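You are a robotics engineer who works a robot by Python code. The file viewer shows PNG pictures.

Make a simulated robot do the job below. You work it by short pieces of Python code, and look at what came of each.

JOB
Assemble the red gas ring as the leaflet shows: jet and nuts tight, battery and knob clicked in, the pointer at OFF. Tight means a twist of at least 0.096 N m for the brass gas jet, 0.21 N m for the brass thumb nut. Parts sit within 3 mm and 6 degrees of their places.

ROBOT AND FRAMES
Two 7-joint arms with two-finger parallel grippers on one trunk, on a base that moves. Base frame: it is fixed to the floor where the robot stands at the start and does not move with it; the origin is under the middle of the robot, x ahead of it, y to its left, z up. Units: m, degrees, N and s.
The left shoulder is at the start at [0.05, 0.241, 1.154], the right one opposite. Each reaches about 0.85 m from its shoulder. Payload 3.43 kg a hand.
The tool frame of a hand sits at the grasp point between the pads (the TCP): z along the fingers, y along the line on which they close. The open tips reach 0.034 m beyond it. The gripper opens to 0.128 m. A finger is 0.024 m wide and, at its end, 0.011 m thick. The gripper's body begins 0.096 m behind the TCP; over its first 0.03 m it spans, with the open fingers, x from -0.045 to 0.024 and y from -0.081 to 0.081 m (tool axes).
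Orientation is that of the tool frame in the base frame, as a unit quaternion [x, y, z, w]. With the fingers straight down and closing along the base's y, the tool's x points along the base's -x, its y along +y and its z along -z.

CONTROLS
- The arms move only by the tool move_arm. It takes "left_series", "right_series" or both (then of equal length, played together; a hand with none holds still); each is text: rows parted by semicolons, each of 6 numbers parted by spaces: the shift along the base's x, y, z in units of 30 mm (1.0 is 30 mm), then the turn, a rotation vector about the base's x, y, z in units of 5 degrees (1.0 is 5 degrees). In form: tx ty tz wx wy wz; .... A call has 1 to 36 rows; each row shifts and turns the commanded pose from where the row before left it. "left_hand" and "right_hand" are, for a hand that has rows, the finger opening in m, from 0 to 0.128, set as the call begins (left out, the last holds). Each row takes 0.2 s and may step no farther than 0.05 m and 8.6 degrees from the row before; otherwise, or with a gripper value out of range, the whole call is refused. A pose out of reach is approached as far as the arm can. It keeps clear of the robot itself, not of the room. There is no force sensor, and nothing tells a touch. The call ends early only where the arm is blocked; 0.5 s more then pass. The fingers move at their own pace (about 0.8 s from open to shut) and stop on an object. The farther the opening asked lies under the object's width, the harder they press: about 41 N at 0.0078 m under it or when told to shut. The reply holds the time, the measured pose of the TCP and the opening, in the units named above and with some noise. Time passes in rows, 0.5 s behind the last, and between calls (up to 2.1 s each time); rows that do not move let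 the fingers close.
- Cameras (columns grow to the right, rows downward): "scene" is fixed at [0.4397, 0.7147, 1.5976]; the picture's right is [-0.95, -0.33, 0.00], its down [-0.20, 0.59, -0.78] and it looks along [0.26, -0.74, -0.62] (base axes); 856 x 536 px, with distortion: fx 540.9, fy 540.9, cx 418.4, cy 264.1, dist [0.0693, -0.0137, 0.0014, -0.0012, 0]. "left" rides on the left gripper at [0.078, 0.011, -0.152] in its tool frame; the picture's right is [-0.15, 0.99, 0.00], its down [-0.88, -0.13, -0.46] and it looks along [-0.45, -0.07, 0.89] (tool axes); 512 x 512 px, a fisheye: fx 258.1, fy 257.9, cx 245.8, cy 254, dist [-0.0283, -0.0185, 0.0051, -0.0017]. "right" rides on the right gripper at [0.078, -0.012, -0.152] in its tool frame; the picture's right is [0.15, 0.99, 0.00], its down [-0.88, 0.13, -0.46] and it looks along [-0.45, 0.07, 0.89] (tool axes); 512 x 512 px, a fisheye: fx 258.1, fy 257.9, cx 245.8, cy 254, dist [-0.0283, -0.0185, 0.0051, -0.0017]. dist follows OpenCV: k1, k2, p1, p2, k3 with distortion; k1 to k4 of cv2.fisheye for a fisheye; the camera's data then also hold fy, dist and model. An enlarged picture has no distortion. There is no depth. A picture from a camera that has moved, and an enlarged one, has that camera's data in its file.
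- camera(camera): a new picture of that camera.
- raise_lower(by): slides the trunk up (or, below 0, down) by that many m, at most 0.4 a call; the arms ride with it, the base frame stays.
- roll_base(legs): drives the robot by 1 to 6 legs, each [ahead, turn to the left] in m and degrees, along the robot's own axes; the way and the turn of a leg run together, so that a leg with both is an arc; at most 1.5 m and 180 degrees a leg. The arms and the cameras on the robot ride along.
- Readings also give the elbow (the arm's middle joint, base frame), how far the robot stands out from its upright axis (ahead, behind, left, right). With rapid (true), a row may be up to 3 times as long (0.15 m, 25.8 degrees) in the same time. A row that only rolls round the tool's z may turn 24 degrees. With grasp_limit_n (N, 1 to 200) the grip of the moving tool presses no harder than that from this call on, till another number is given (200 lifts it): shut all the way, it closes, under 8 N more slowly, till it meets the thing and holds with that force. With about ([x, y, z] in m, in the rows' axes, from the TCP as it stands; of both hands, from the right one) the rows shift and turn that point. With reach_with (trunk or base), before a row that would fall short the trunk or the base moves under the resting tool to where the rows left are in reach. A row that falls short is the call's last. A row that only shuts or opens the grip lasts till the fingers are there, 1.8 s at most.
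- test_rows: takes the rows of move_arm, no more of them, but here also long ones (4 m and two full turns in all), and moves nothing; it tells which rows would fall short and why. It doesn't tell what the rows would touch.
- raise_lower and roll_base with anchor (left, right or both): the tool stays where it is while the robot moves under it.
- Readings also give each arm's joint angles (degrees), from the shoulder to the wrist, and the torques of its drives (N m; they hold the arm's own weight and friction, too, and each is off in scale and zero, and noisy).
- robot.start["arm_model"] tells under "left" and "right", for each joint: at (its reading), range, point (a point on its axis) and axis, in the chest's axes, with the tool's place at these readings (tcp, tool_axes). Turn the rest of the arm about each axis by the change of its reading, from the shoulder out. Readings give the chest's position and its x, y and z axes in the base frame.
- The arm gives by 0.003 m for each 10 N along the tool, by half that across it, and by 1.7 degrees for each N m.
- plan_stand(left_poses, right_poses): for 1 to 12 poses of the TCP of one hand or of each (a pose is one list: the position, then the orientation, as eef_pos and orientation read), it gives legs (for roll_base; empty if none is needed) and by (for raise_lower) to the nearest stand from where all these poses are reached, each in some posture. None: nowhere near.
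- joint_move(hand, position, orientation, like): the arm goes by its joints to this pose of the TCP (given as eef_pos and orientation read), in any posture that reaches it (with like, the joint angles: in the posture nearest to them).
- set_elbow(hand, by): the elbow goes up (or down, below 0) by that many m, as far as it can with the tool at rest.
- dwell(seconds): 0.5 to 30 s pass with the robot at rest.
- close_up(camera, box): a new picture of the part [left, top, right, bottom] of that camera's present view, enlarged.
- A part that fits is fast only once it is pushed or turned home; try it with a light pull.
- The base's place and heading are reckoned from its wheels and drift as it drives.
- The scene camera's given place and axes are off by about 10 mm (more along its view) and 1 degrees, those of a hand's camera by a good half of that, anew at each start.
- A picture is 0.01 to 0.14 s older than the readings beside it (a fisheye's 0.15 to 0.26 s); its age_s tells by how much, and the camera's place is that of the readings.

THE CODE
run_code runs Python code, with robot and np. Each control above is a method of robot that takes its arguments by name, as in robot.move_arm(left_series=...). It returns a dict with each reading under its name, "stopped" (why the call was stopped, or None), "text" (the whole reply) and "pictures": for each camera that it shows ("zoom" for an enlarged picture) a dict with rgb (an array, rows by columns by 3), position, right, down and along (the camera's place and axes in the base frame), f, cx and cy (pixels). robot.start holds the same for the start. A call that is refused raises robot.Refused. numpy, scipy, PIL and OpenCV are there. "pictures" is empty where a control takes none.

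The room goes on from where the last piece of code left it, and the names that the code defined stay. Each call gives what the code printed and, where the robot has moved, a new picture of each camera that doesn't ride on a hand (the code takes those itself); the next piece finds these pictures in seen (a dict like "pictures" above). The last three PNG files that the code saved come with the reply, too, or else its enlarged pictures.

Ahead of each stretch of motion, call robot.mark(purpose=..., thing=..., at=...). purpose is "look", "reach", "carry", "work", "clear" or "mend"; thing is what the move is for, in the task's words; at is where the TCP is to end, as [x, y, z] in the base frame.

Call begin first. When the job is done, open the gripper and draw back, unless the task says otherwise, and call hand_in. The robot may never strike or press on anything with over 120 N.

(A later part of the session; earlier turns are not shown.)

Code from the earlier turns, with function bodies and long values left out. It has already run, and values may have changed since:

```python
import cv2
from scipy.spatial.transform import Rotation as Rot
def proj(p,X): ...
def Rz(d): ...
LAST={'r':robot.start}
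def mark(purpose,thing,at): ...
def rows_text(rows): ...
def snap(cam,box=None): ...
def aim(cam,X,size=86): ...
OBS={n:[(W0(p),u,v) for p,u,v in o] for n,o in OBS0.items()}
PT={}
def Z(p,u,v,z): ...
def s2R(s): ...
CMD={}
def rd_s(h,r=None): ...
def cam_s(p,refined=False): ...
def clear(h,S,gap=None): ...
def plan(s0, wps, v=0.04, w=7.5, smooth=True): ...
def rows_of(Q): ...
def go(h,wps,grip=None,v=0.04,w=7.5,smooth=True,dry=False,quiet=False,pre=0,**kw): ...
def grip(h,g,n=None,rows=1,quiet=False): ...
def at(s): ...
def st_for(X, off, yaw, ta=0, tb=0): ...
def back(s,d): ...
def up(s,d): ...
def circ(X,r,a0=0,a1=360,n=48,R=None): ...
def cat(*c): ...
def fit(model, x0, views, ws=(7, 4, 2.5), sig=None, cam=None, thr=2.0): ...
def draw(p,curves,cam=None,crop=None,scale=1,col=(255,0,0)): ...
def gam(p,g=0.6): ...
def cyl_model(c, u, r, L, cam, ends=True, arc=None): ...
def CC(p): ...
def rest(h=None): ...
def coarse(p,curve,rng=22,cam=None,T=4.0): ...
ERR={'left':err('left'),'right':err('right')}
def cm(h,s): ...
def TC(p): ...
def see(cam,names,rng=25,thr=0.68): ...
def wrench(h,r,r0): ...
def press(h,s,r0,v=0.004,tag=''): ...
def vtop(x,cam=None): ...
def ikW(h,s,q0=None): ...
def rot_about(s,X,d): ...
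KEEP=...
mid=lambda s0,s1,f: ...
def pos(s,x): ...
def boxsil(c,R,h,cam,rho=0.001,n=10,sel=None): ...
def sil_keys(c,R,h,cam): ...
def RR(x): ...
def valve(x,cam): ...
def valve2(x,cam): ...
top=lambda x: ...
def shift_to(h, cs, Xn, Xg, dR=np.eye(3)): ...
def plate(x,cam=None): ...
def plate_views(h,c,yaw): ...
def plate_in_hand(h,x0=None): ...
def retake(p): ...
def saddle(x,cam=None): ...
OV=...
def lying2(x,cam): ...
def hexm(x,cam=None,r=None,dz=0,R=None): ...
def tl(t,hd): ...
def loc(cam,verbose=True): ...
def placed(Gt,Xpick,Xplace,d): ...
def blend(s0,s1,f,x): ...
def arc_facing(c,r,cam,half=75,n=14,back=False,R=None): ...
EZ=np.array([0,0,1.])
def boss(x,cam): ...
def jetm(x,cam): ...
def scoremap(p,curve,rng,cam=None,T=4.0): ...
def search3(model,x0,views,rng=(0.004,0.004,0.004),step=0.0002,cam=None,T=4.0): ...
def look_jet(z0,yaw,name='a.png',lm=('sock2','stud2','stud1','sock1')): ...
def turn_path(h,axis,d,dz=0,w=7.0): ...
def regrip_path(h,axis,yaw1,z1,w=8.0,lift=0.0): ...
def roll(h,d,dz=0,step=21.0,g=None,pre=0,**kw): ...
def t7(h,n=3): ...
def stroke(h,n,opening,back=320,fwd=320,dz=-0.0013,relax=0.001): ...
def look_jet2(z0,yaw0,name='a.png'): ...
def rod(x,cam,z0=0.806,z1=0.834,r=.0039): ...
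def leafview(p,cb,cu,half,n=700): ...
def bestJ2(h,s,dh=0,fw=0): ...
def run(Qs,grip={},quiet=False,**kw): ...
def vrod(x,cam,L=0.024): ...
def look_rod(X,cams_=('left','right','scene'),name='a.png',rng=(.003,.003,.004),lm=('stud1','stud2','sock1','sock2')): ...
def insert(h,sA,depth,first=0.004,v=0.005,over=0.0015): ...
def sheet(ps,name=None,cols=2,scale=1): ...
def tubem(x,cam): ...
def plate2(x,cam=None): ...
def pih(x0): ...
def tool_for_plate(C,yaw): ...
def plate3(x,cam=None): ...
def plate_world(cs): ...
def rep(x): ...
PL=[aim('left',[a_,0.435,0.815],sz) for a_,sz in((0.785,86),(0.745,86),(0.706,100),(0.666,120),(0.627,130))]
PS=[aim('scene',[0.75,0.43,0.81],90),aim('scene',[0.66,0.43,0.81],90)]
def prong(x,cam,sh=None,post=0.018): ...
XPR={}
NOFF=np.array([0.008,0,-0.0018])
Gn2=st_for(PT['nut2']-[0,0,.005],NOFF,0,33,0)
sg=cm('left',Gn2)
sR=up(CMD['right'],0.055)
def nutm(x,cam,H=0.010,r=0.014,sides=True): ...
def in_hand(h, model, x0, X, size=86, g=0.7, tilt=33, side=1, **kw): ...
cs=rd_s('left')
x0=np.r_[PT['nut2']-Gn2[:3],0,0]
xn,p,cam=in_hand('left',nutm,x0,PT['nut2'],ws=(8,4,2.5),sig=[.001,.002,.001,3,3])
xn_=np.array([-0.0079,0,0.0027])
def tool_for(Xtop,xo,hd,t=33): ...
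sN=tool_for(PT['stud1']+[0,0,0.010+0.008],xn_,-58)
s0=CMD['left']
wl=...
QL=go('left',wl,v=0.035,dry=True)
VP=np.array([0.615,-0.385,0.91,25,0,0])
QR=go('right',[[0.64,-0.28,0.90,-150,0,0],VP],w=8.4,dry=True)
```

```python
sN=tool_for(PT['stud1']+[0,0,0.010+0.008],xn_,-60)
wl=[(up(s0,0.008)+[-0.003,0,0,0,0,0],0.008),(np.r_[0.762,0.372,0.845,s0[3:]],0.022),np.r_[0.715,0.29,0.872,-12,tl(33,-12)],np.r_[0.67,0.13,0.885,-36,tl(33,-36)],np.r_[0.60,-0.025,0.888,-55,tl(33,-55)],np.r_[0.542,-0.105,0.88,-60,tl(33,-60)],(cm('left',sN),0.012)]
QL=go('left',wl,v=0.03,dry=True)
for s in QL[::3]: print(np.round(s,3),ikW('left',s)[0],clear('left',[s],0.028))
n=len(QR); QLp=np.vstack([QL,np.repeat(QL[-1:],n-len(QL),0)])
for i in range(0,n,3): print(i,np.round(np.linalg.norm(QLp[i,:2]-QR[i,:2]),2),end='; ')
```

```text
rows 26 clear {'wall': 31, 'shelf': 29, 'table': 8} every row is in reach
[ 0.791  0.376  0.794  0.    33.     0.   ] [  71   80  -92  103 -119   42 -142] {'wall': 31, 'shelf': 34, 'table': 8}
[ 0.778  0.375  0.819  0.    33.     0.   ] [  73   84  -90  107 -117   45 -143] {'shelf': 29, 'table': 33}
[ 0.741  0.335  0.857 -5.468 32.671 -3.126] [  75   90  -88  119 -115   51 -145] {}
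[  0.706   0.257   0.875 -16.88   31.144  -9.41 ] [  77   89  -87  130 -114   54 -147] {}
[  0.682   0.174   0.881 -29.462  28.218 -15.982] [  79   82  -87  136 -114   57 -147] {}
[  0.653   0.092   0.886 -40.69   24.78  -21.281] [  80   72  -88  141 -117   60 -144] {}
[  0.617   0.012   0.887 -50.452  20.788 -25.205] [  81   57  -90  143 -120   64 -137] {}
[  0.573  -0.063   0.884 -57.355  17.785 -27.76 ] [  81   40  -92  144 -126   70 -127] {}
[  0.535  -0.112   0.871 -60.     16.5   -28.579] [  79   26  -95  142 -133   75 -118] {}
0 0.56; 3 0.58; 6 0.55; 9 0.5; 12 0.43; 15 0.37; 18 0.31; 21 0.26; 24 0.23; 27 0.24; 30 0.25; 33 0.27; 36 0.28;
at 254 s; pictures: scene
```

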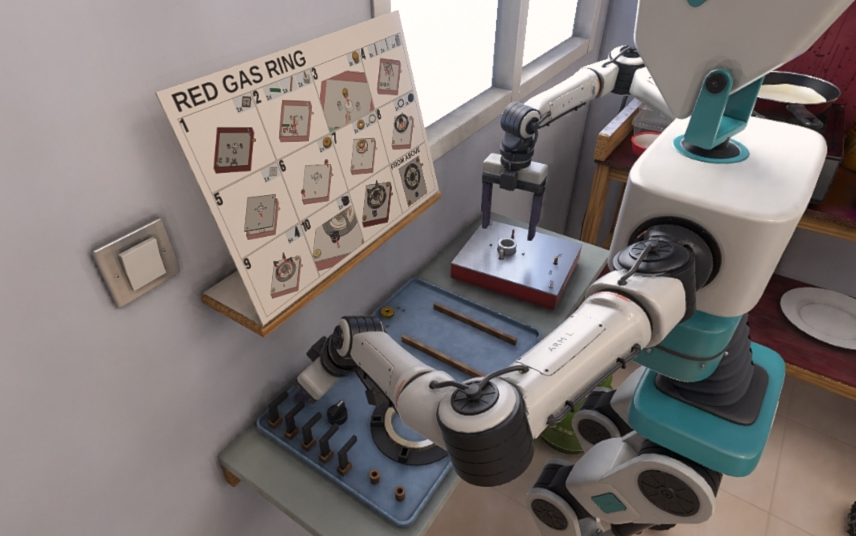

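```python
VP=np.array([0.62,-0.385,0.91,12,0,0])
QR=plan(CMD['right'],[[0.64,-0.29,0.90,-150,0,0],VP],w=8.4); print(len(QR)-1)
mark('carry','brass thumb nut',at(sN))
r=run({'left':QL,'right':QR},{'right':0.042}); r=rest()
o=see('left',['stud1','vs2','tube2'],thr=0.5); csL=loc('left')
o=see('right',['stud1','stud2','vs2','tube2'],thr=0.5); csR=loc('right')
sheet(OV,cols=4); OV.clear()
a=gam(aim('left',PT['stud1']+[0,0,.008],110),.7); b=gam(aim('right',PT['stud1']+[0,0,.008],86),.7)
sheet([a,b],cols=2,scale=1.5)
```

```text
35
left t 261.9 stopped None 
 cmd [  0.5286  -0.1185   0.8628 -60.      16.5    -28.5788] 
 rd  [  0.5259  -0.119    0.8659 -59.9487  16.4202 -28.877 ] gap 0.0272 
 q [76.4, 23.8, -94.6, 142.1, -134.7, 77.1, -117.3] tq [10.18, -1.13, 5.12, 2.32, -0.6, -0.12, 0.06] elbow [0.5894 0.2796 1.0749] chest z 1.1481
right t 261.9 stopped None 
 cmd [ 0.62  -0.385  0.91  12.     0.     0.   ] 
 rd  [ 0.6209 -0.3863  0.9109 12.1794 -0.2495  0.0582] gap 0.0415 
 q [99.5, 69.6, -94.6, 117.9, -84.9, 92.4, -146.0] tq [8.89, -0.89, 5.93, -0.76, -0.19, -0.07, -0.05] elbow [ 0.3988 -0.5867  1.1659] chest z 1.1481
stud1 not seen 0.33
0.76 [-3  4] vs2 254.5 257.7 r 2.74 (34, 0.26)
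1.0 [-1  2] tube2 232.3 248.9 r 21.56 (44, 0.07)
left true-rd [ 1.   0.4 -0.5] true-cmd [-1.48 -0.24  2.6  -0.01 -0.06 -0.58] {'tube2': 0.8, 'vs2': 1.4}
0.52 [-24 -14] stud1 150.3 271.7 r 3.17 (31, 0.25)
stud2 not seen 0.27
0.95 [0 0] vs2 199.3 285.5 r 3.07 (28, 0.18)
0.99 [-2  0] tube2 213.3 229.8 r 21.92 (31, 0.12)
right true-rd [-0.   0.1  0. ] true-cmd [ 1.34 -0.96  0.84  0.01 -0.07  0.18] {'stud1': 27.4, 'tube2': 0.7, 'vs2': 2.6}
at 262 s; pictures: scene, v036.png, v037.png
```

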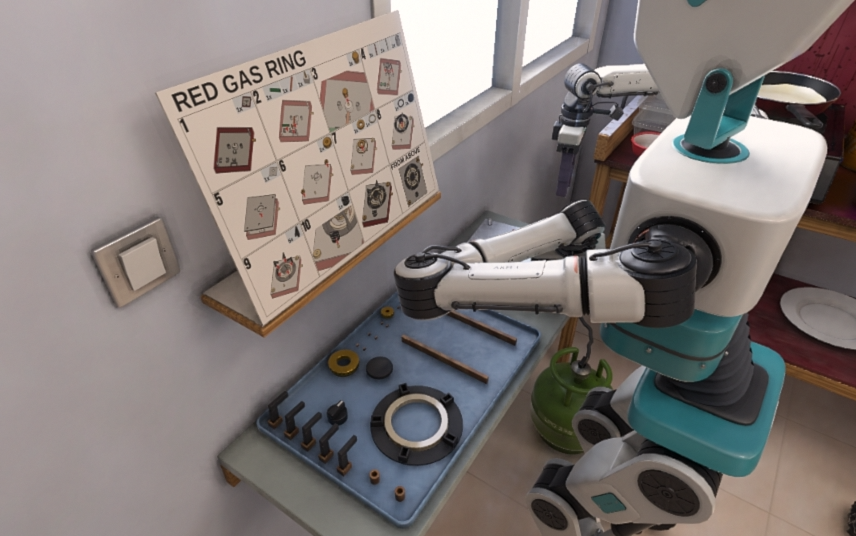

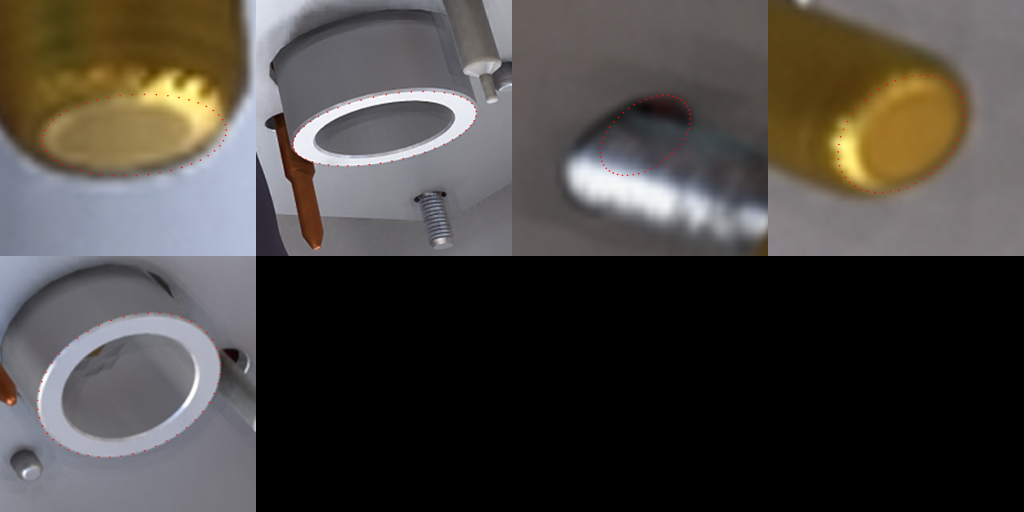

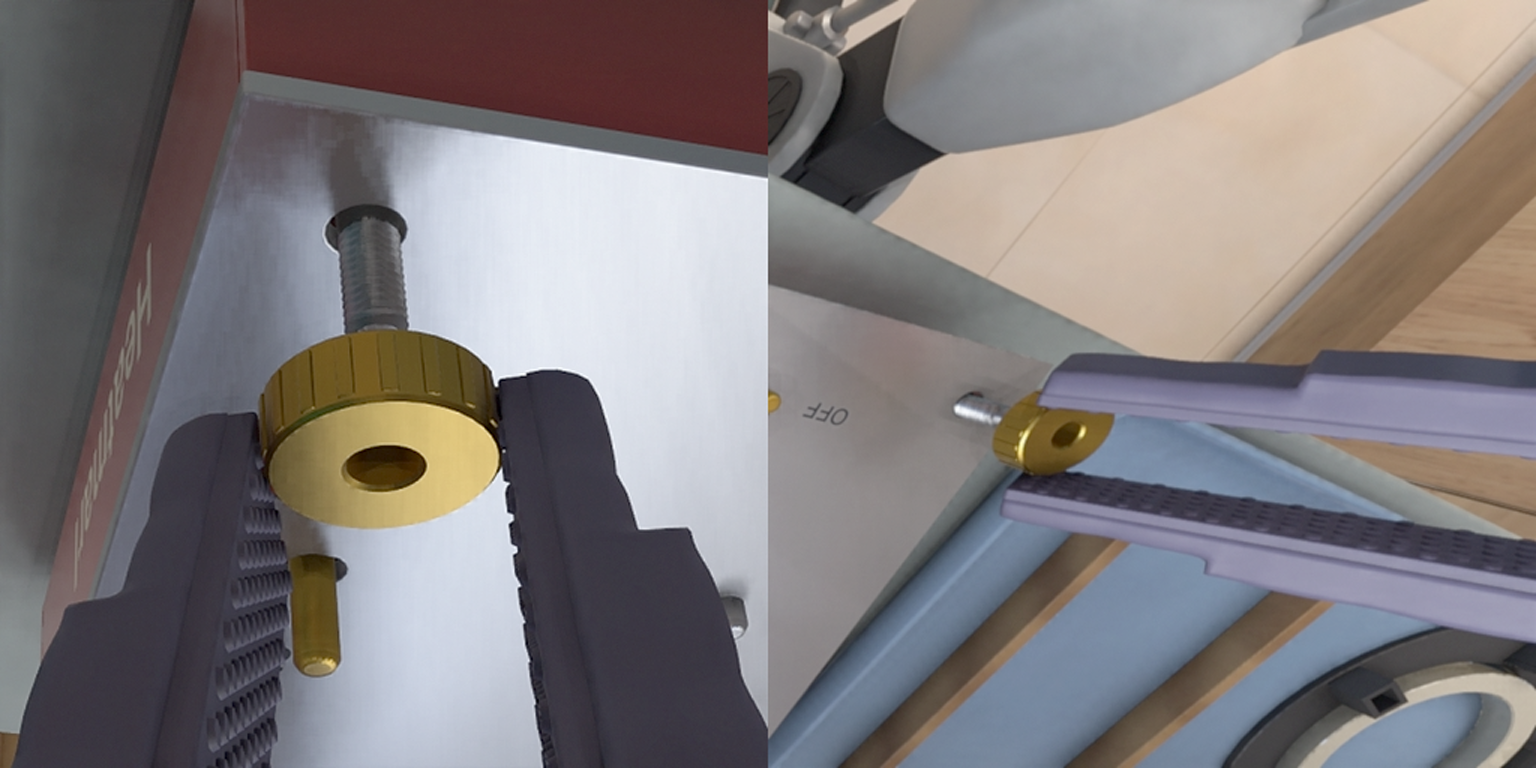

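```python
OBS['stud1']=OBS['stud1'][:-1]; csR=loc('right')
def studm(x,cam,L=0.010):
    c=np.array(x[:3]); return cat(cyl_model(c+EZ*(0.002+L/2),EZ,0.0039,L,cam),arc_facing(c,0.0047,cam,85,16))
def nutv(x,cam,H=0.010,r=0.014):
    R=Rot.from_rotvec(np.radians([x[3],x[4],0])).as_matrix(); c=np.array(x[:3]); u=R[:,2]
    return cat(arc_facing(c-u*0.0004,r-0.0004,cam,65,20,back=True,R=R),circ(c,0.0049,n=24,R=R),arc_facing(c-u*(H-0.0004),r-0.0004,cam,65,20,R=R))
def nut_over(stud,views,xn0):
    out=[]; vs=[]
    for p in views:
        xs=fit(studm,np.r_[PT[stud][:2],0.8328],[p],ws=(8,4,2.5),sig=[.003,.003,1e-6])
        q=dict(p); c=CC(p); d=np.r_[PT[stud][:2],0.8328]-xs; print(p['cam'],'stud seen off by',np.round(-d*1000,1),fit.info)
        q['shift']=d; vs.append(q); out.append(xs)
    def cam(p):
        c=CC(p); c['position']=c['position']+p['shift']; return c
    x0=search3(nutv,np.r_[xn0,0,0],vs,rng=(.003,.003,.003),cam=cam)
    x=fit(nutv,x0,vs,ws=(4,2.5,2),cam=cam,sig=[.003]*3+[2,2]); print('nut top - stud top',np.round((x[:3]-PT[stud])*1000,1),'tilt',x[3:].round(1),fit.info,search3.score)
    sheet([draw(p,cat(nutv(x,cam(p)),studm(np.r_[PT[stud][:2],0.8328],cam(p))),cam=cam,crop=int(np.ptp(proj(cam(p),nutv(x,cam(p))[0]),axis=0).max()*2.6)) for p in vs],cols=len(vs),scale=1.4)
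    return x
xN=nut_over('stud1',[a,b],csL[:3]+Rz(-60)@xn_); print(Rz(60)@(xN[:3]-csL[:3]))
```

```text
right true-rd [-0.   0.1 -0.2] true-cmd [ 1.4  -1.05  0.57  0.03 -0.05  0.14] {'tube2': 1.1, 'vs2': 1.2}
left stud seen off by [-1.   1.3  0. ] (40, 0.08)
right stud seen off by [-0.7  1.   0. ] (34, 0.26)
nut top - stud top [-0.1 -1.1 18.9] tilt [-1.5 -0.7] (97, 0.31) 0.84
[-0.0062  0.0002  0.0027]
at 262 s; pictures: v038.png
```

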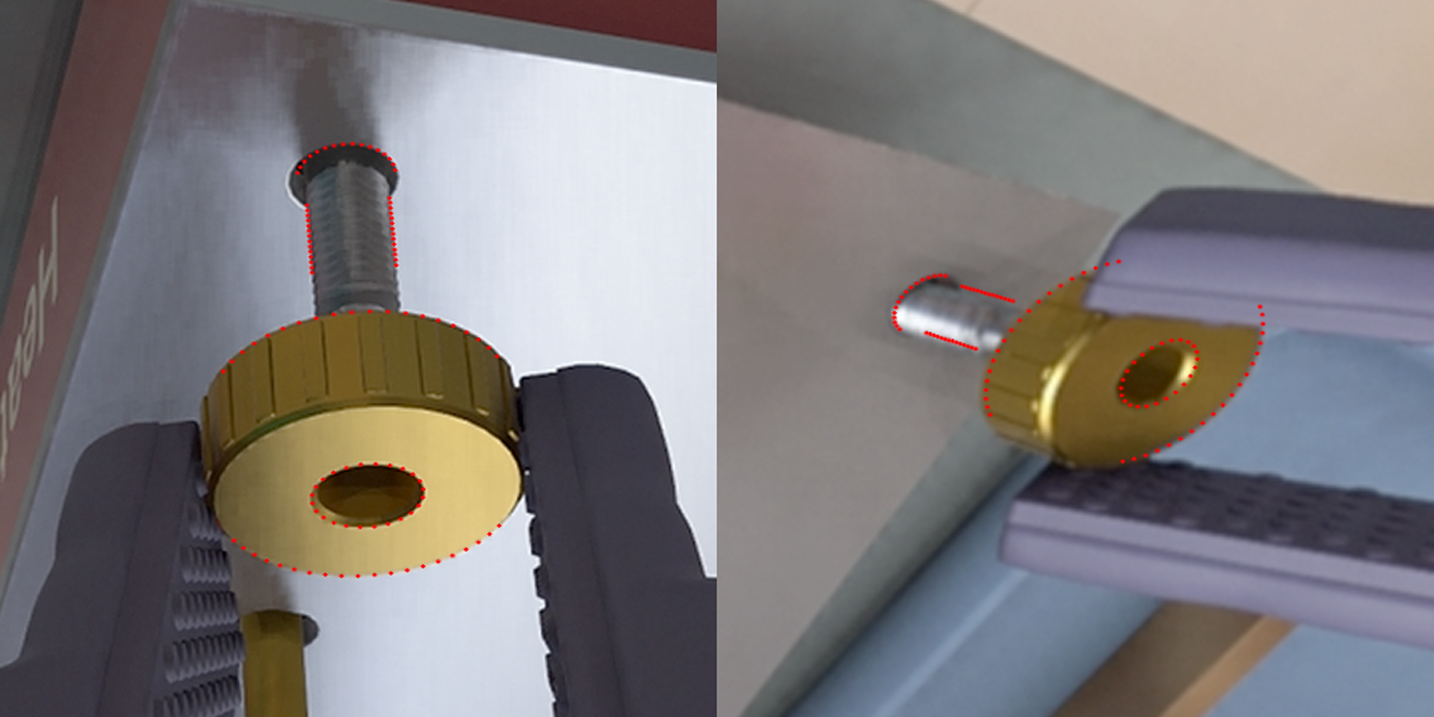

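```python
def studm(x,cam,L=0.009):
    c=np.array(x[:3]); return cyl_model(c+EZ*(0.001+L/2),EZ,0.0039,L,cam)
xN=nut_over('stud1',[a,b],csL[:3]+Rz(-60)@xn_); print(Rz(60)@(xN[:3]-csL[:3]))
```

```text
left stud seen off by [-0.9  1.2 -0. ] (26, 0.12)
right stud seen off by [-0.5  1.   0. ] (25, 0.4)
nut top - stud top [-0.1 -1.  18.9] tilt [-1.4 -0.5] (102, 0.33) 0.84
[-0.0062  0.0002  0.0027]
at 262 s; pictures: v039.png
```

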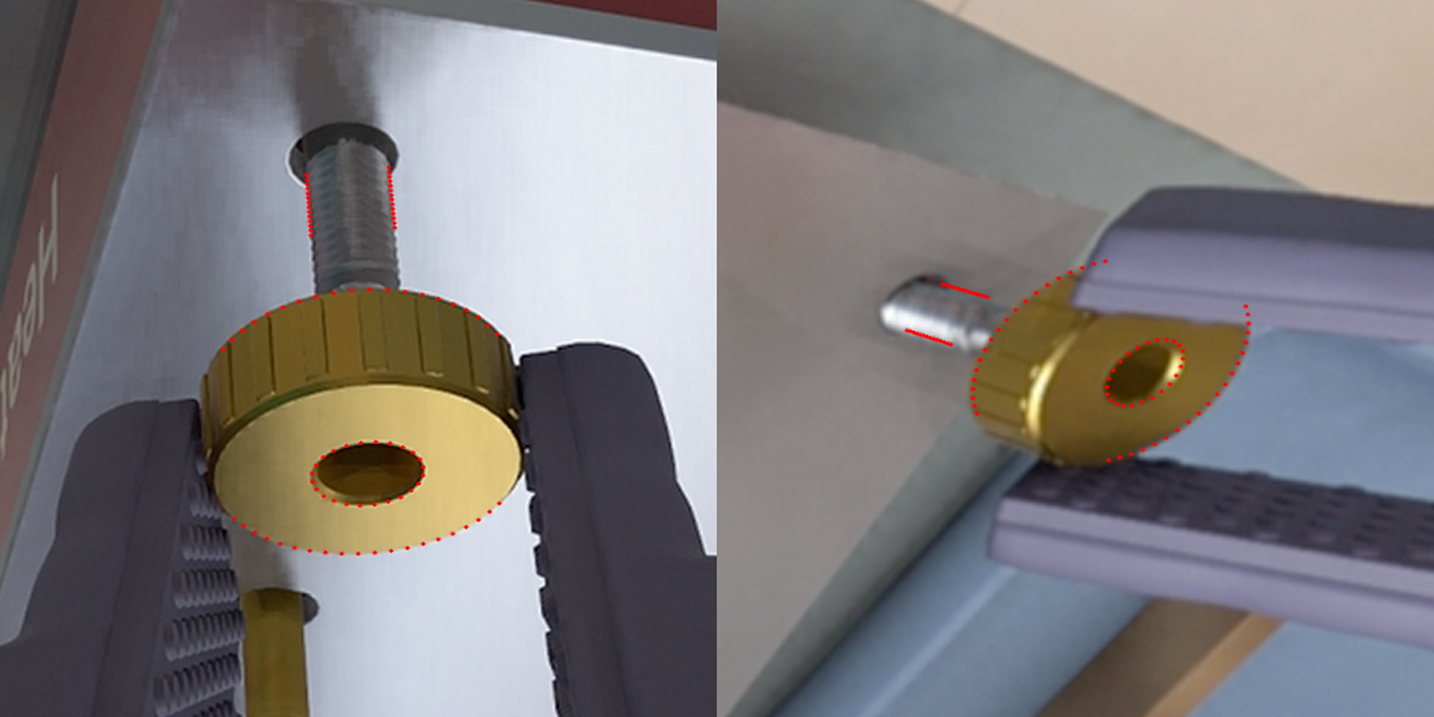

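```python
def nut_over(stud,views,xn0,L=0.009,show=True):
    vs=[]; S0=np.r_[PT[stud][:2],0.8328]
    for p in views:
        c=CC(p); o=S0-c['position']; lat=np.array([-o[1],o[0],0]); lat/=np.linalg.norm(lat)
        t=fit(lambda y,c:studm(S0+lat*y[0],c,L),[0.],[p],ws=(8,4,2.5),sig=[.003])[0]; print(p['cam'],'stud lateral',round(t*1000,1),fit.info)
        q=dict(p); q['shift']=-lat*t; vs.append(q)
    def cam(p):
        c=CC(p); c['position']=c['position']+p['shift']; return c
    x0=search3(nutv,np.r_[xn0,0,0],vs,rng=(.003,.003,.003),cam=cam)
    x=fit(nutv,x0,vs,ws=(4,2.5,2),cam=cam,sig=[.003]*3+[2,2]); print('nut top - stud top',np.round((x[:3]-PT[stud])*1000,1),'tilt',x[3:].round(1),fit.info,search3.score)
    if show: sheet([draw(p,cat(nutv(x,cam(p)),studm(S0,cam(p),L)),cam=cam,crop=int(np.ptp(proj(cam(p),nutv(x,cam(p))[0]),axis=0).max()*2.6)) for p in vs],cols=len(vs),scale=1.2)
    return x
xN=nut_over('stud1',[a,b],csL[:3]+Rz(-60)@xn_,show=False); print(Rz(60)@(xN[:3]-csL[:3]))
```

```text
left stud lateral -0.3 (26, 0.18)
right stud lateral 0.4 (20, 0.33)
nut top - stud top [-0.6  0.2 18.8] tilt [-1.7 -0.6] (90, 0.27) 0.81
[-0.0075  0.0003  0.0025]
at 262 s; pictures: none, as the robot has not moved
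```

```python
r0=LAST['r']
s=CMD['left']+[0.0006,-0.0002,-0.0065,0,0,0]
mark('carry','brass thumb nut',at(up(s,-0.008)))
r=press('left',s,r0,v=0.003); r=rest()
o=see('left',['vs2','tube2'],thr=0.5); csL=loc('left'); o=see('right',['vs2','tube2'],thr=0.5); loc('right'); OV.clear()
a=gam(aim('left',PT['stud1']+[0,0,.004],110),.7); b=gam(aim('right',PT['stud1']+[0,0,.004],86),.7)
xN=nut_over('stud1',[a,b],csL[:3]+Rz(-60)@xn_,L=0.005); print(Rz(60)@(xN[:3]-csL[:3]))
```

```text
cmd z 0.8563 rd-cmd [-2.4 -0.9  2.4  0.1 -0.2 -0.5] F [ 0.3 -0.1 -0.2] gap 0.0272 t7 -0.01 None
0.75 [-5  4] vs2 252.8 257.1 r 2.74 (26, 0.15)
1.0 [-5  2] tube2 222.4 247.7 r 21.47 (46, 0.05)
left true-rd [ 1.2  0.8 -0.4] true-cmd [-1.04  0.08  1.87 -0.12 -0.12 -0.44] {'tube2': 0.8, 'vs2': 1.3}
0.95 [0 0] vs2 199.4 285.3 r 3.07 (20, 0.21)
0.99 [-1  0] tube2 213.5 229.5 r 21.95 (34, 0.07)
right true-rd [ 0.   0.  -0.3] true-cmd [ 1.45 -1.04  0.63  0.03 -0.04  0.14] {'tube2': 1.0, 'vs2': 1.3}
left stud lateral -0.1 (26, 0.06)
right stud lateral 0.8 (15, 0.26)
nut top - stud top [ 0.1  0.4 11.7] tilt [-1.4 -0.6] (80, 0.31) 0.8
[-0.0077  0.0001  0.0027]
at 264 s; pictures: scene, v040.png
```

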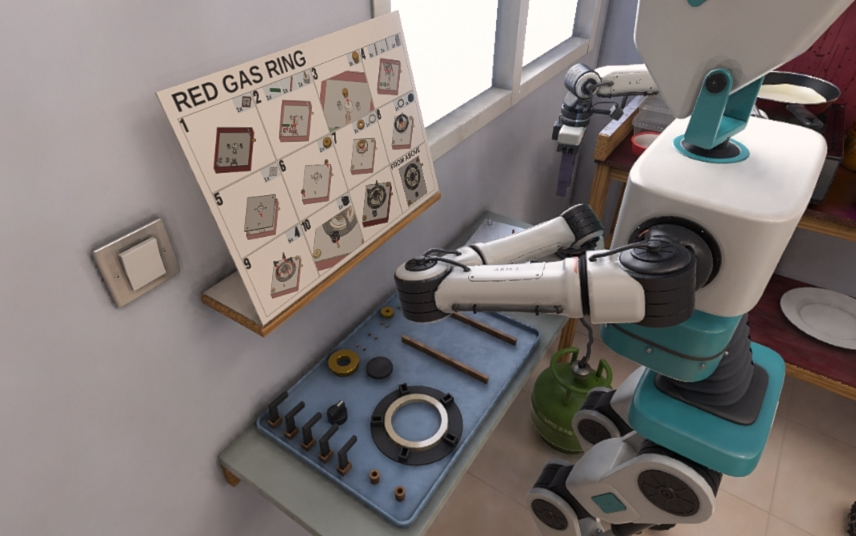

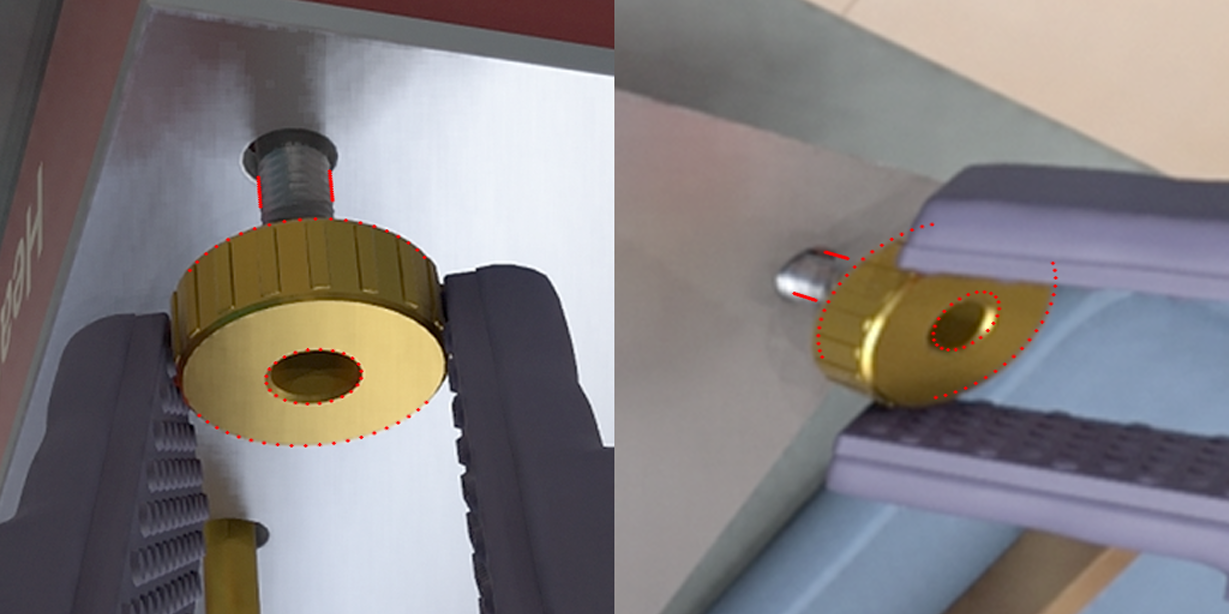

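```python
r0=LAST['r']; e0=(rd_s('left')-CMD['left'])[2]
s=CMD['left']+[0,-0.0002,0,0,0,0]
for k in range(4):
    s=up(s,-0.004 if k==0 else -0.0025); r=press('left',s,r0,v=0.002)
    if wrench('left',r,r0)[2]<-2.5: break
r=rest(); print(wrench('left',r,r0))
o=see('left',['vs2','tube2'],thr=0.5); csL=loc('left'); OV.clear()
a=gam(aim('left',PT['stud1']+[0,0,.002],110),.7); b=gam(aim('right',PT['stud1']+[0,0,.002],86),.7)
xN=nut_over('stud1',[a,b],csL[:3]+Rz(-60)@xn_,L=0.002); print(Rz(60)@(xN[:3]-csL[:3]))
```

```text
cmd z 0.8523 rd-cmd [-1.6  1.4  2.5  0.1 -0.2 -0.5] F [ 0.3 -0.4 -0.6] gap 0.0272 t7 -0.01 None
 cmd z 0.8498 rd-cmd [-0.8 -0.6  2.8  0.1 -0.2 -0.5] F [ 0.7 -1.2 -1.8] gap 0.0272 t7 -0.04 None
 cmd z 0.8473 rd-cmd [-1.3  0.5  1.5  0.1 -0.2 -0.5] F [ 1.  -0.3 -0.1] gap 0.0274 t7 -0.01 None
 cmd z 0.8448 rd-cmd [-1.2  0.4  3.9 -0.1 -0.1 -0.5] F [ 2.1 -4.  -5.9] gap 0.0272 t7 -0.05 None
[ 1.8 -3.7 -5.7]
0.71 [4 3] vs2 263.1 250.2 r 2.79 (32, 0.17)
1.0 [3 2] tube2 230.9 239.4 r 21.56 (39, 0.06)
left true-rd [-0.  -0.3 -0.5] true-cmd [-1.27  0.22  3.42 -0.09  0.01 -0.47] {'tube2': 0.8, 'vs2': 0.8}
left stud lateral 1.4 (22, 0.27)
right stud lateral 0.4 (18, 0.13)
nut top - stud top [-1.5 -0.7  1.3] tilt [-1.3 -0.7] (69, 0.28) 0.71
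[-0.0076 -0.0016  0.0023]
at 267 s; pictures: scene, v041.png
```

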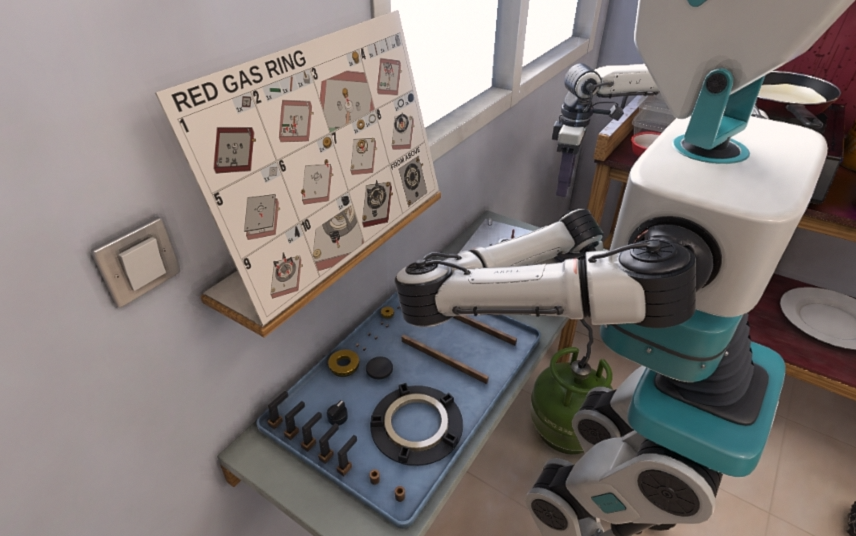

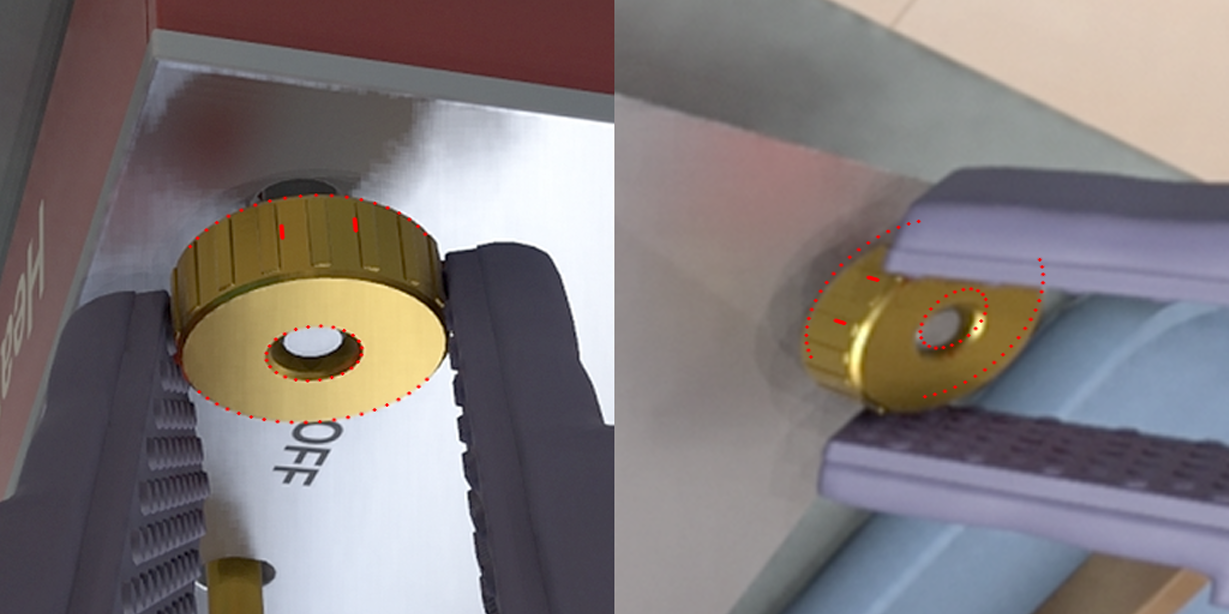

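```python
OBS['vs2']=OBS['vs2'][:-1]
ERR['left'][:3]=[-0.0011,0.0002,0.0016]
ax1=PT['stud1']-ERR['left'][:3]
Q=regrip_path('left',ax1,-35,0.8426-ERR['left'][2],w=7.5,lift=0.001); Q=np.vstack([Q[:1]]*2+[Q])
print(np.round(Q[-1],4),ikW('left',Q[-1]),robot.test_rows(left_series=rows_text(rows_of(Q)))['text'])
mark('work','brass thumb nut',at(Q[-1]))
r=run({'left':Q},{'left':0.041}); r=rest()
o=see('left',['stud1','vs2','tube2'],thr=0.6); csL=loc('left'); sheet(OV,cols=4); OV.clear(); print(csL[:3]-PT['stud1'])
a=gam(aim('left',PT['stud1'],110),.7); b=gam(aim('right',PT['stud1'],86),.7); sheet([a,b],cols=2,scale=1.3)
```

```text
[  0.5254  -0.1124   0.841  -35.       0.      -0.    ] (array([  85,    5,  -93,  113,  -96,   89, -104]), np.float64(0.0), array([0.61, 0.18, 1.12])) every row is in reach
left t 269.8 stopped None 
 cmd [  0.5254  -0.1124   0.841  -35.       0.      -0.    ] 
 rd  [  0.5241  -0.1147   0.8419 -34.9944  -0.2459  -0.0725] gap 0.0412 
 q [77.3, 4.4, -86.8, 112.7, -100.6, 96.8, -105.6] tq [11.81, -2.16, 6.23, 1.84, 0.06, 0.23, -0.03] elbow [0.6041 0.1746 1.0828] chest z 1.1481
1.0 [-2  4] stud1 251.3 260.3 r 2.97 (46, 0.06)
vs2 not seen 0.23
tube2 not seen 0.06
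left true-rd [0.4 0.5 0.1] true-cmd [-0.77 -1.55  0.87 -0.1  -0.17 -0.14] {'stud1': 0.3}
[ 0.0003 -0.0017 -0.0073]
at 270 s; pictures: scene, v042.png, v043.png
```

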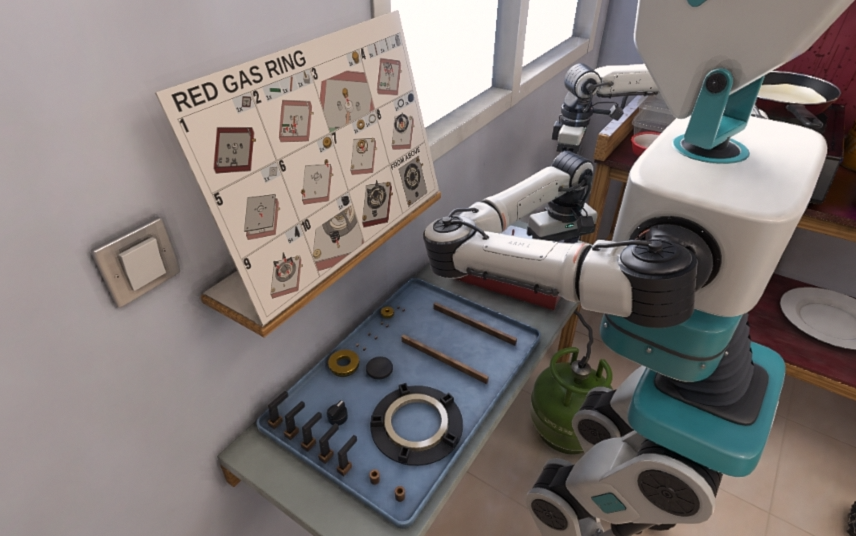

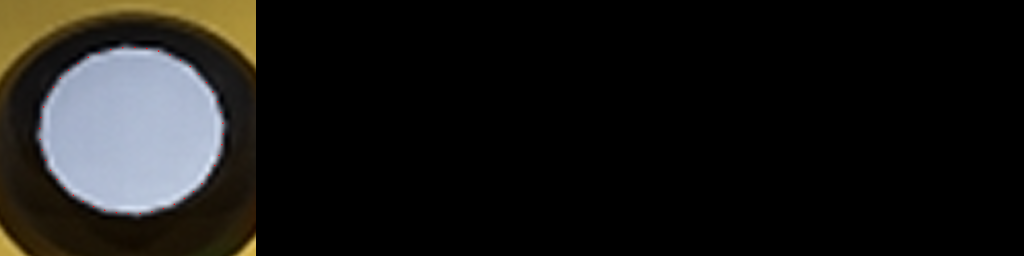

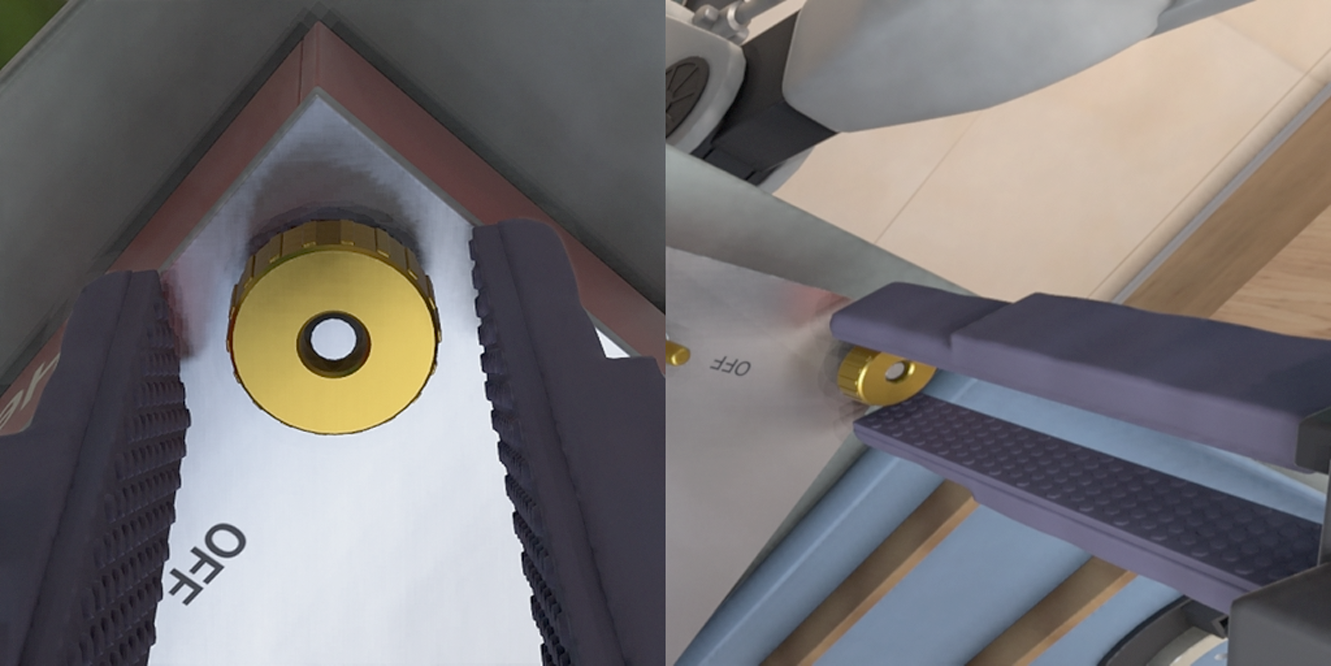

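```python
def nut_state(h,stud,zguess):
    p=aim(h,PT[stud],86); c=CC(p)
    d,sc=coarse(p,circ(PT[stud],0.003,n=48),25); X=Z(p,*(proj(c,PT[stud])[0]+d),PT[stud][2])
    xs=fit(lambda y,c:circ(np.r_[y[:2],PT[stud][2]],0.003),X[:2],[p],ws=(2.5,2),sig=[.002]*2)
    m=lambda y,c:arc_facing(np.r_[xs,y[0]],y[1],c,80,40,back=True)
    best=max(np.arange(zguess-0.004,zguess+0.004,0.0002),key=lambda z:scoremap(p,m([z,0.01385],c),1,None,4.0)[1,1])
    y=fit(m,[best,0.01385],[p],ws=(3,2),sig=[.002,1e-6])
    # knurl picture, unrolled in world angle
    th=np.radians(np.arange(-70,70,0.25))+np.arctan2(*(c['position'][:2]-xs)[::-1]); zz=y[0]-np.linspace(0,0.010,60)
    Pw=np.stack([np.repeat((xs[0]+.014*np.cos(th))[None],60,0),np.repeat((xs[1]+.014*np.sin(th))[None],60,0),np.repeat(zz[:,None],len(th),1)],-1).reshape(-1,3)
    uv=proj(c,Pw).reshape(60,len(th),2).astype(np.float32); un=cv2.remap(np.ascontiguousarray(gam(p,.6)['rgb']),uv[...,0],uv[...,1],cv2.INTER_CUBIC)
    cs=cam_s(p); print('nut top - stud top %.2f'%((y[0]-PT[stud][2])*1000),'hand-axis',np.round((cs[:2]-xs)*1000,1),'tip below nut top %.1f'%((y[0]-cs[2])*1000),round(sc,2),fit.info)
    im=draw(gam(p,.7),cat(m(y,c),circ(np.r_[xs,PT[stud][2]],0.003,n=16)),crop=300); im[-60:,:]=cv2.resize(un,(512,60)); return y[0],im
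z,im0=nut_state('left','stud1',0.8504)
s=CMD['left']+[-0.0003,0.0015,0,0,0,0]
r0=run({'left':np.array([CMD['left'],s,s,s,s])},{'left':0.0},quiet=True,grasp_limit_n=16); print(r0['left_finger_gap']); rest()
z,im1=nut_state('left','stud1',z)
r=roll('left',-268,-0.0018); print(wrench('left',r,r0),r['left_joint angles'],r['left_joint torques'][6],r0['left_joint torques'][6],r['left_finger_gap']); rest()
z,im2=nut_state('left','stud1',z-0.001)
sheet([im0,im1,im2],cols=3,scale=1.2)
```

```text
nut top - stud top 1.41 hand-axis [ 1.7 -1.9] tip below nut top 7.6 1.0 (31, 0.15)
0.0257
nut top - stud top 0.82 hand-axis [-0.   0.2] tip below nut top 6.4 1.0 (31, 0.31)
Traceback (most recent call last):
  File "code129", line 18, in <module>
    r=roll('left',-268,-0.0018); print(wrench('left',r,r0),r['left_joint angles'],r['left_joint torques'][6],r0['left_joint torques'][6],r['left_finger_gap']); rest()
  File "code76", line 5, in roll
    Q=np.array([CMD[h]+[0,0,dz*k,d*k,0,0] for k in f]); return run({h:Q},{h:g},quiet=True,**kw)
                                                               ~~~^^^^^^^^^^^^^^^^^^^^^^^^^^^^^
  File "code86", line 7, in run
    if 'every row is in reach' not in t or 'short' in t: raise RuntimeError('not run: '+t)
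                                                         ^^^^^^^^^^^^^^^^^^^^^^^^^^^^^^^^^
RuntimeError: not run: left hand would fall short: row 5, 6, 7, 8, 9, 10, 11, 12, 13 (row 5: joint 7 at its end (1 is at the shoulder); short by 0.0 m and 14.0 degrees; another posture of the arm reaches the last pose; with reach_with the robot looks for a place from which the rows are in reach)
at 272 s; pictures: scene, 1375_zoom.png, 1380_zoom.png
```

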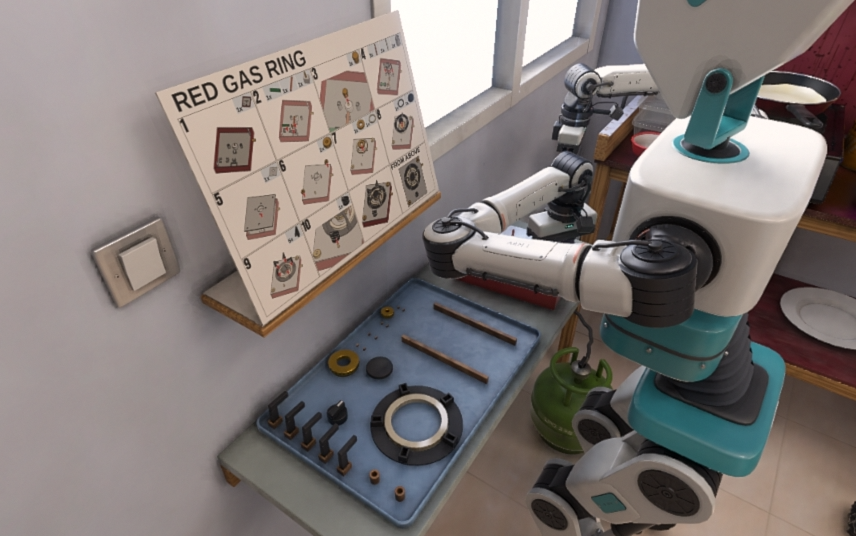

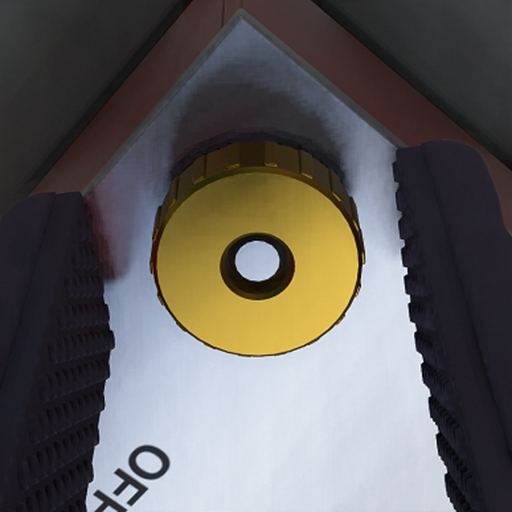

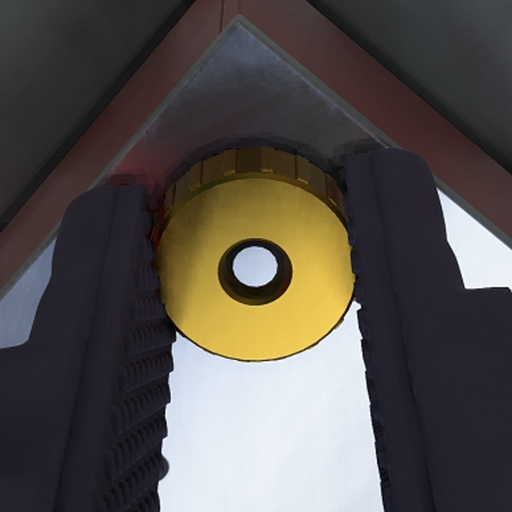

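```python
r=roll('left',-62,-0.0008); print(wrench('left',r,r0),r['left_joint angles'],r['left_joint torques'][6],r['left_finger_gap']); rest()
z,im2=nut_state('left','stud1',z)
Qt=np.array([CMD['left']+[0,0,0,20*k,0,0] for k in range(17)]); print(robot.test_rows(left_series=rows_text(rows_of(Qt)))['text'])
roll('left',325,-0.0005,g=0.038,pre=1); rest(); z,im3=nut_state('left','stud1',z)
sheet([im1,im2,im3],cols=3,scale=1.2); print(LAST['r']['left_joint angles'],CMD['left'])
```

```text
[ 0.7  2.  -1.7] [80.8, 5.1, -89.3, 113.5, -98.5, 93.0, -166.8] -0.06 0.0254
nut top - stud top 1.39 hand-axis [ 0.1 -0.1] tip below nut top 7.6 1.0 (29, 0.2)
every row is in reach
nut top - stud top 1.46 hand-axis [1.  1.2] tip below nut top 8.5 1.0 (35, 0.25)
[74.9, 4.8, -85.3, 113.3, -102.6, 98.8, 157.0] [  0.5251  -0.1109   0.8397 228.       0.       0.    ]
at 279 s; pictures: scene, v044.png
```

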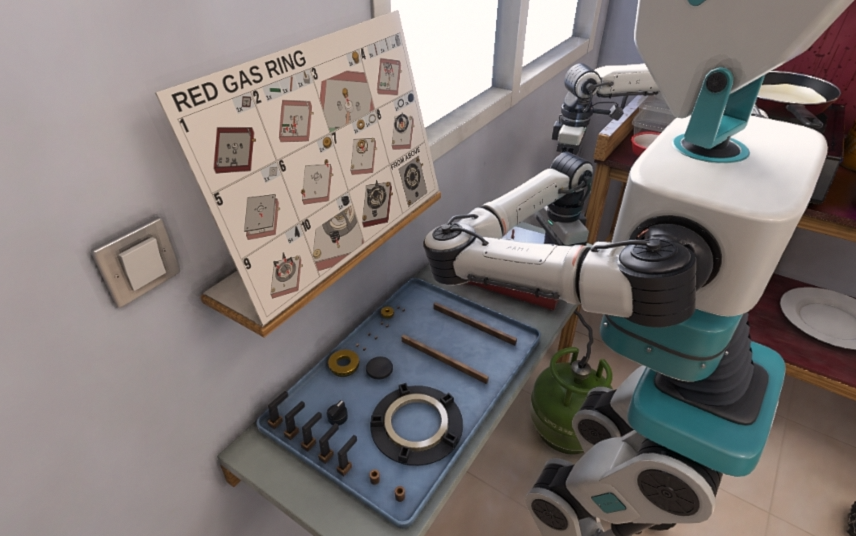

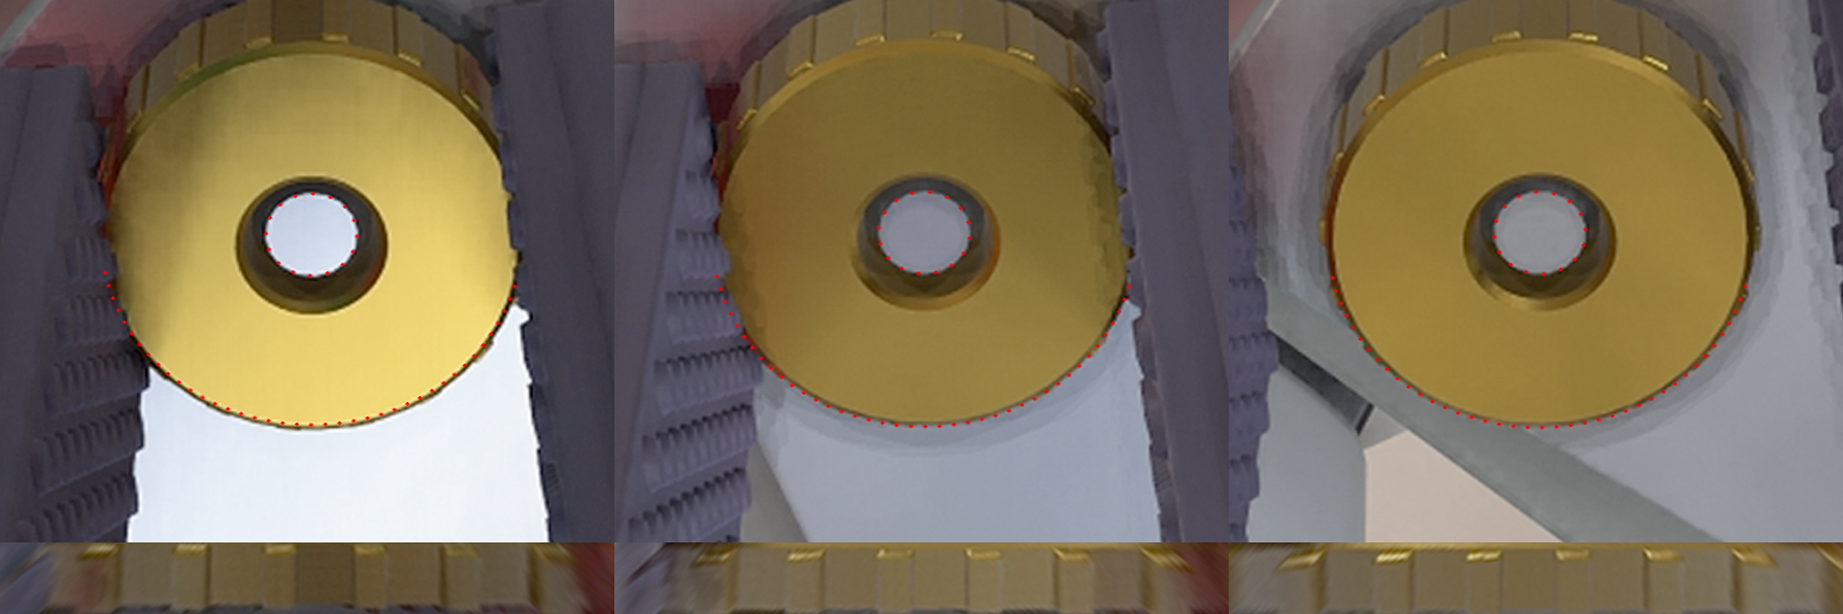

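```python
def fwd(h,stud,z,n,deg,dz):
    r0=grip(h,0.0,n=n,quiet=True); rest(); z0,i0=nut_state(h,stud,z)
    r=roll(h,-deg,dz); print('F',wrench(h,r,r0),'t7',r0[h+'_joint torques'][6],'->',r[h+'_joint torques'][6],'gap',r0[h+'_finger_gap'],r[h+'_finger_gap'],'J7',r[h+'_joint angles'][6],r['stopped']); rest()
    z1,i1=nut_state(h,stud,z0-0.001); return z1,[i0,i1]
z,ims=fwd('left','stud1',z,16,325,-0.0016)
sheet(ims+[gam(aim('right',PT['stud1'],86),.7)],cols=3,scale=1.2)
```

```text
nut top - stud top 1.44 hand-axis [1.1 1. ] tip below nut top 8.5 1.0 (29, 0.2)
F [1.  3.3 1.8] t7 -0.02 -> -0.05 gap 0.0265 0.0254 J7 -166.1 None
nut top - stud top 0.10 hand-axis [-0.1 -0.8] tip below nut top 9.4 1.0 (33, 0.18)
at 285 s; pictures: scene, v045.png
```

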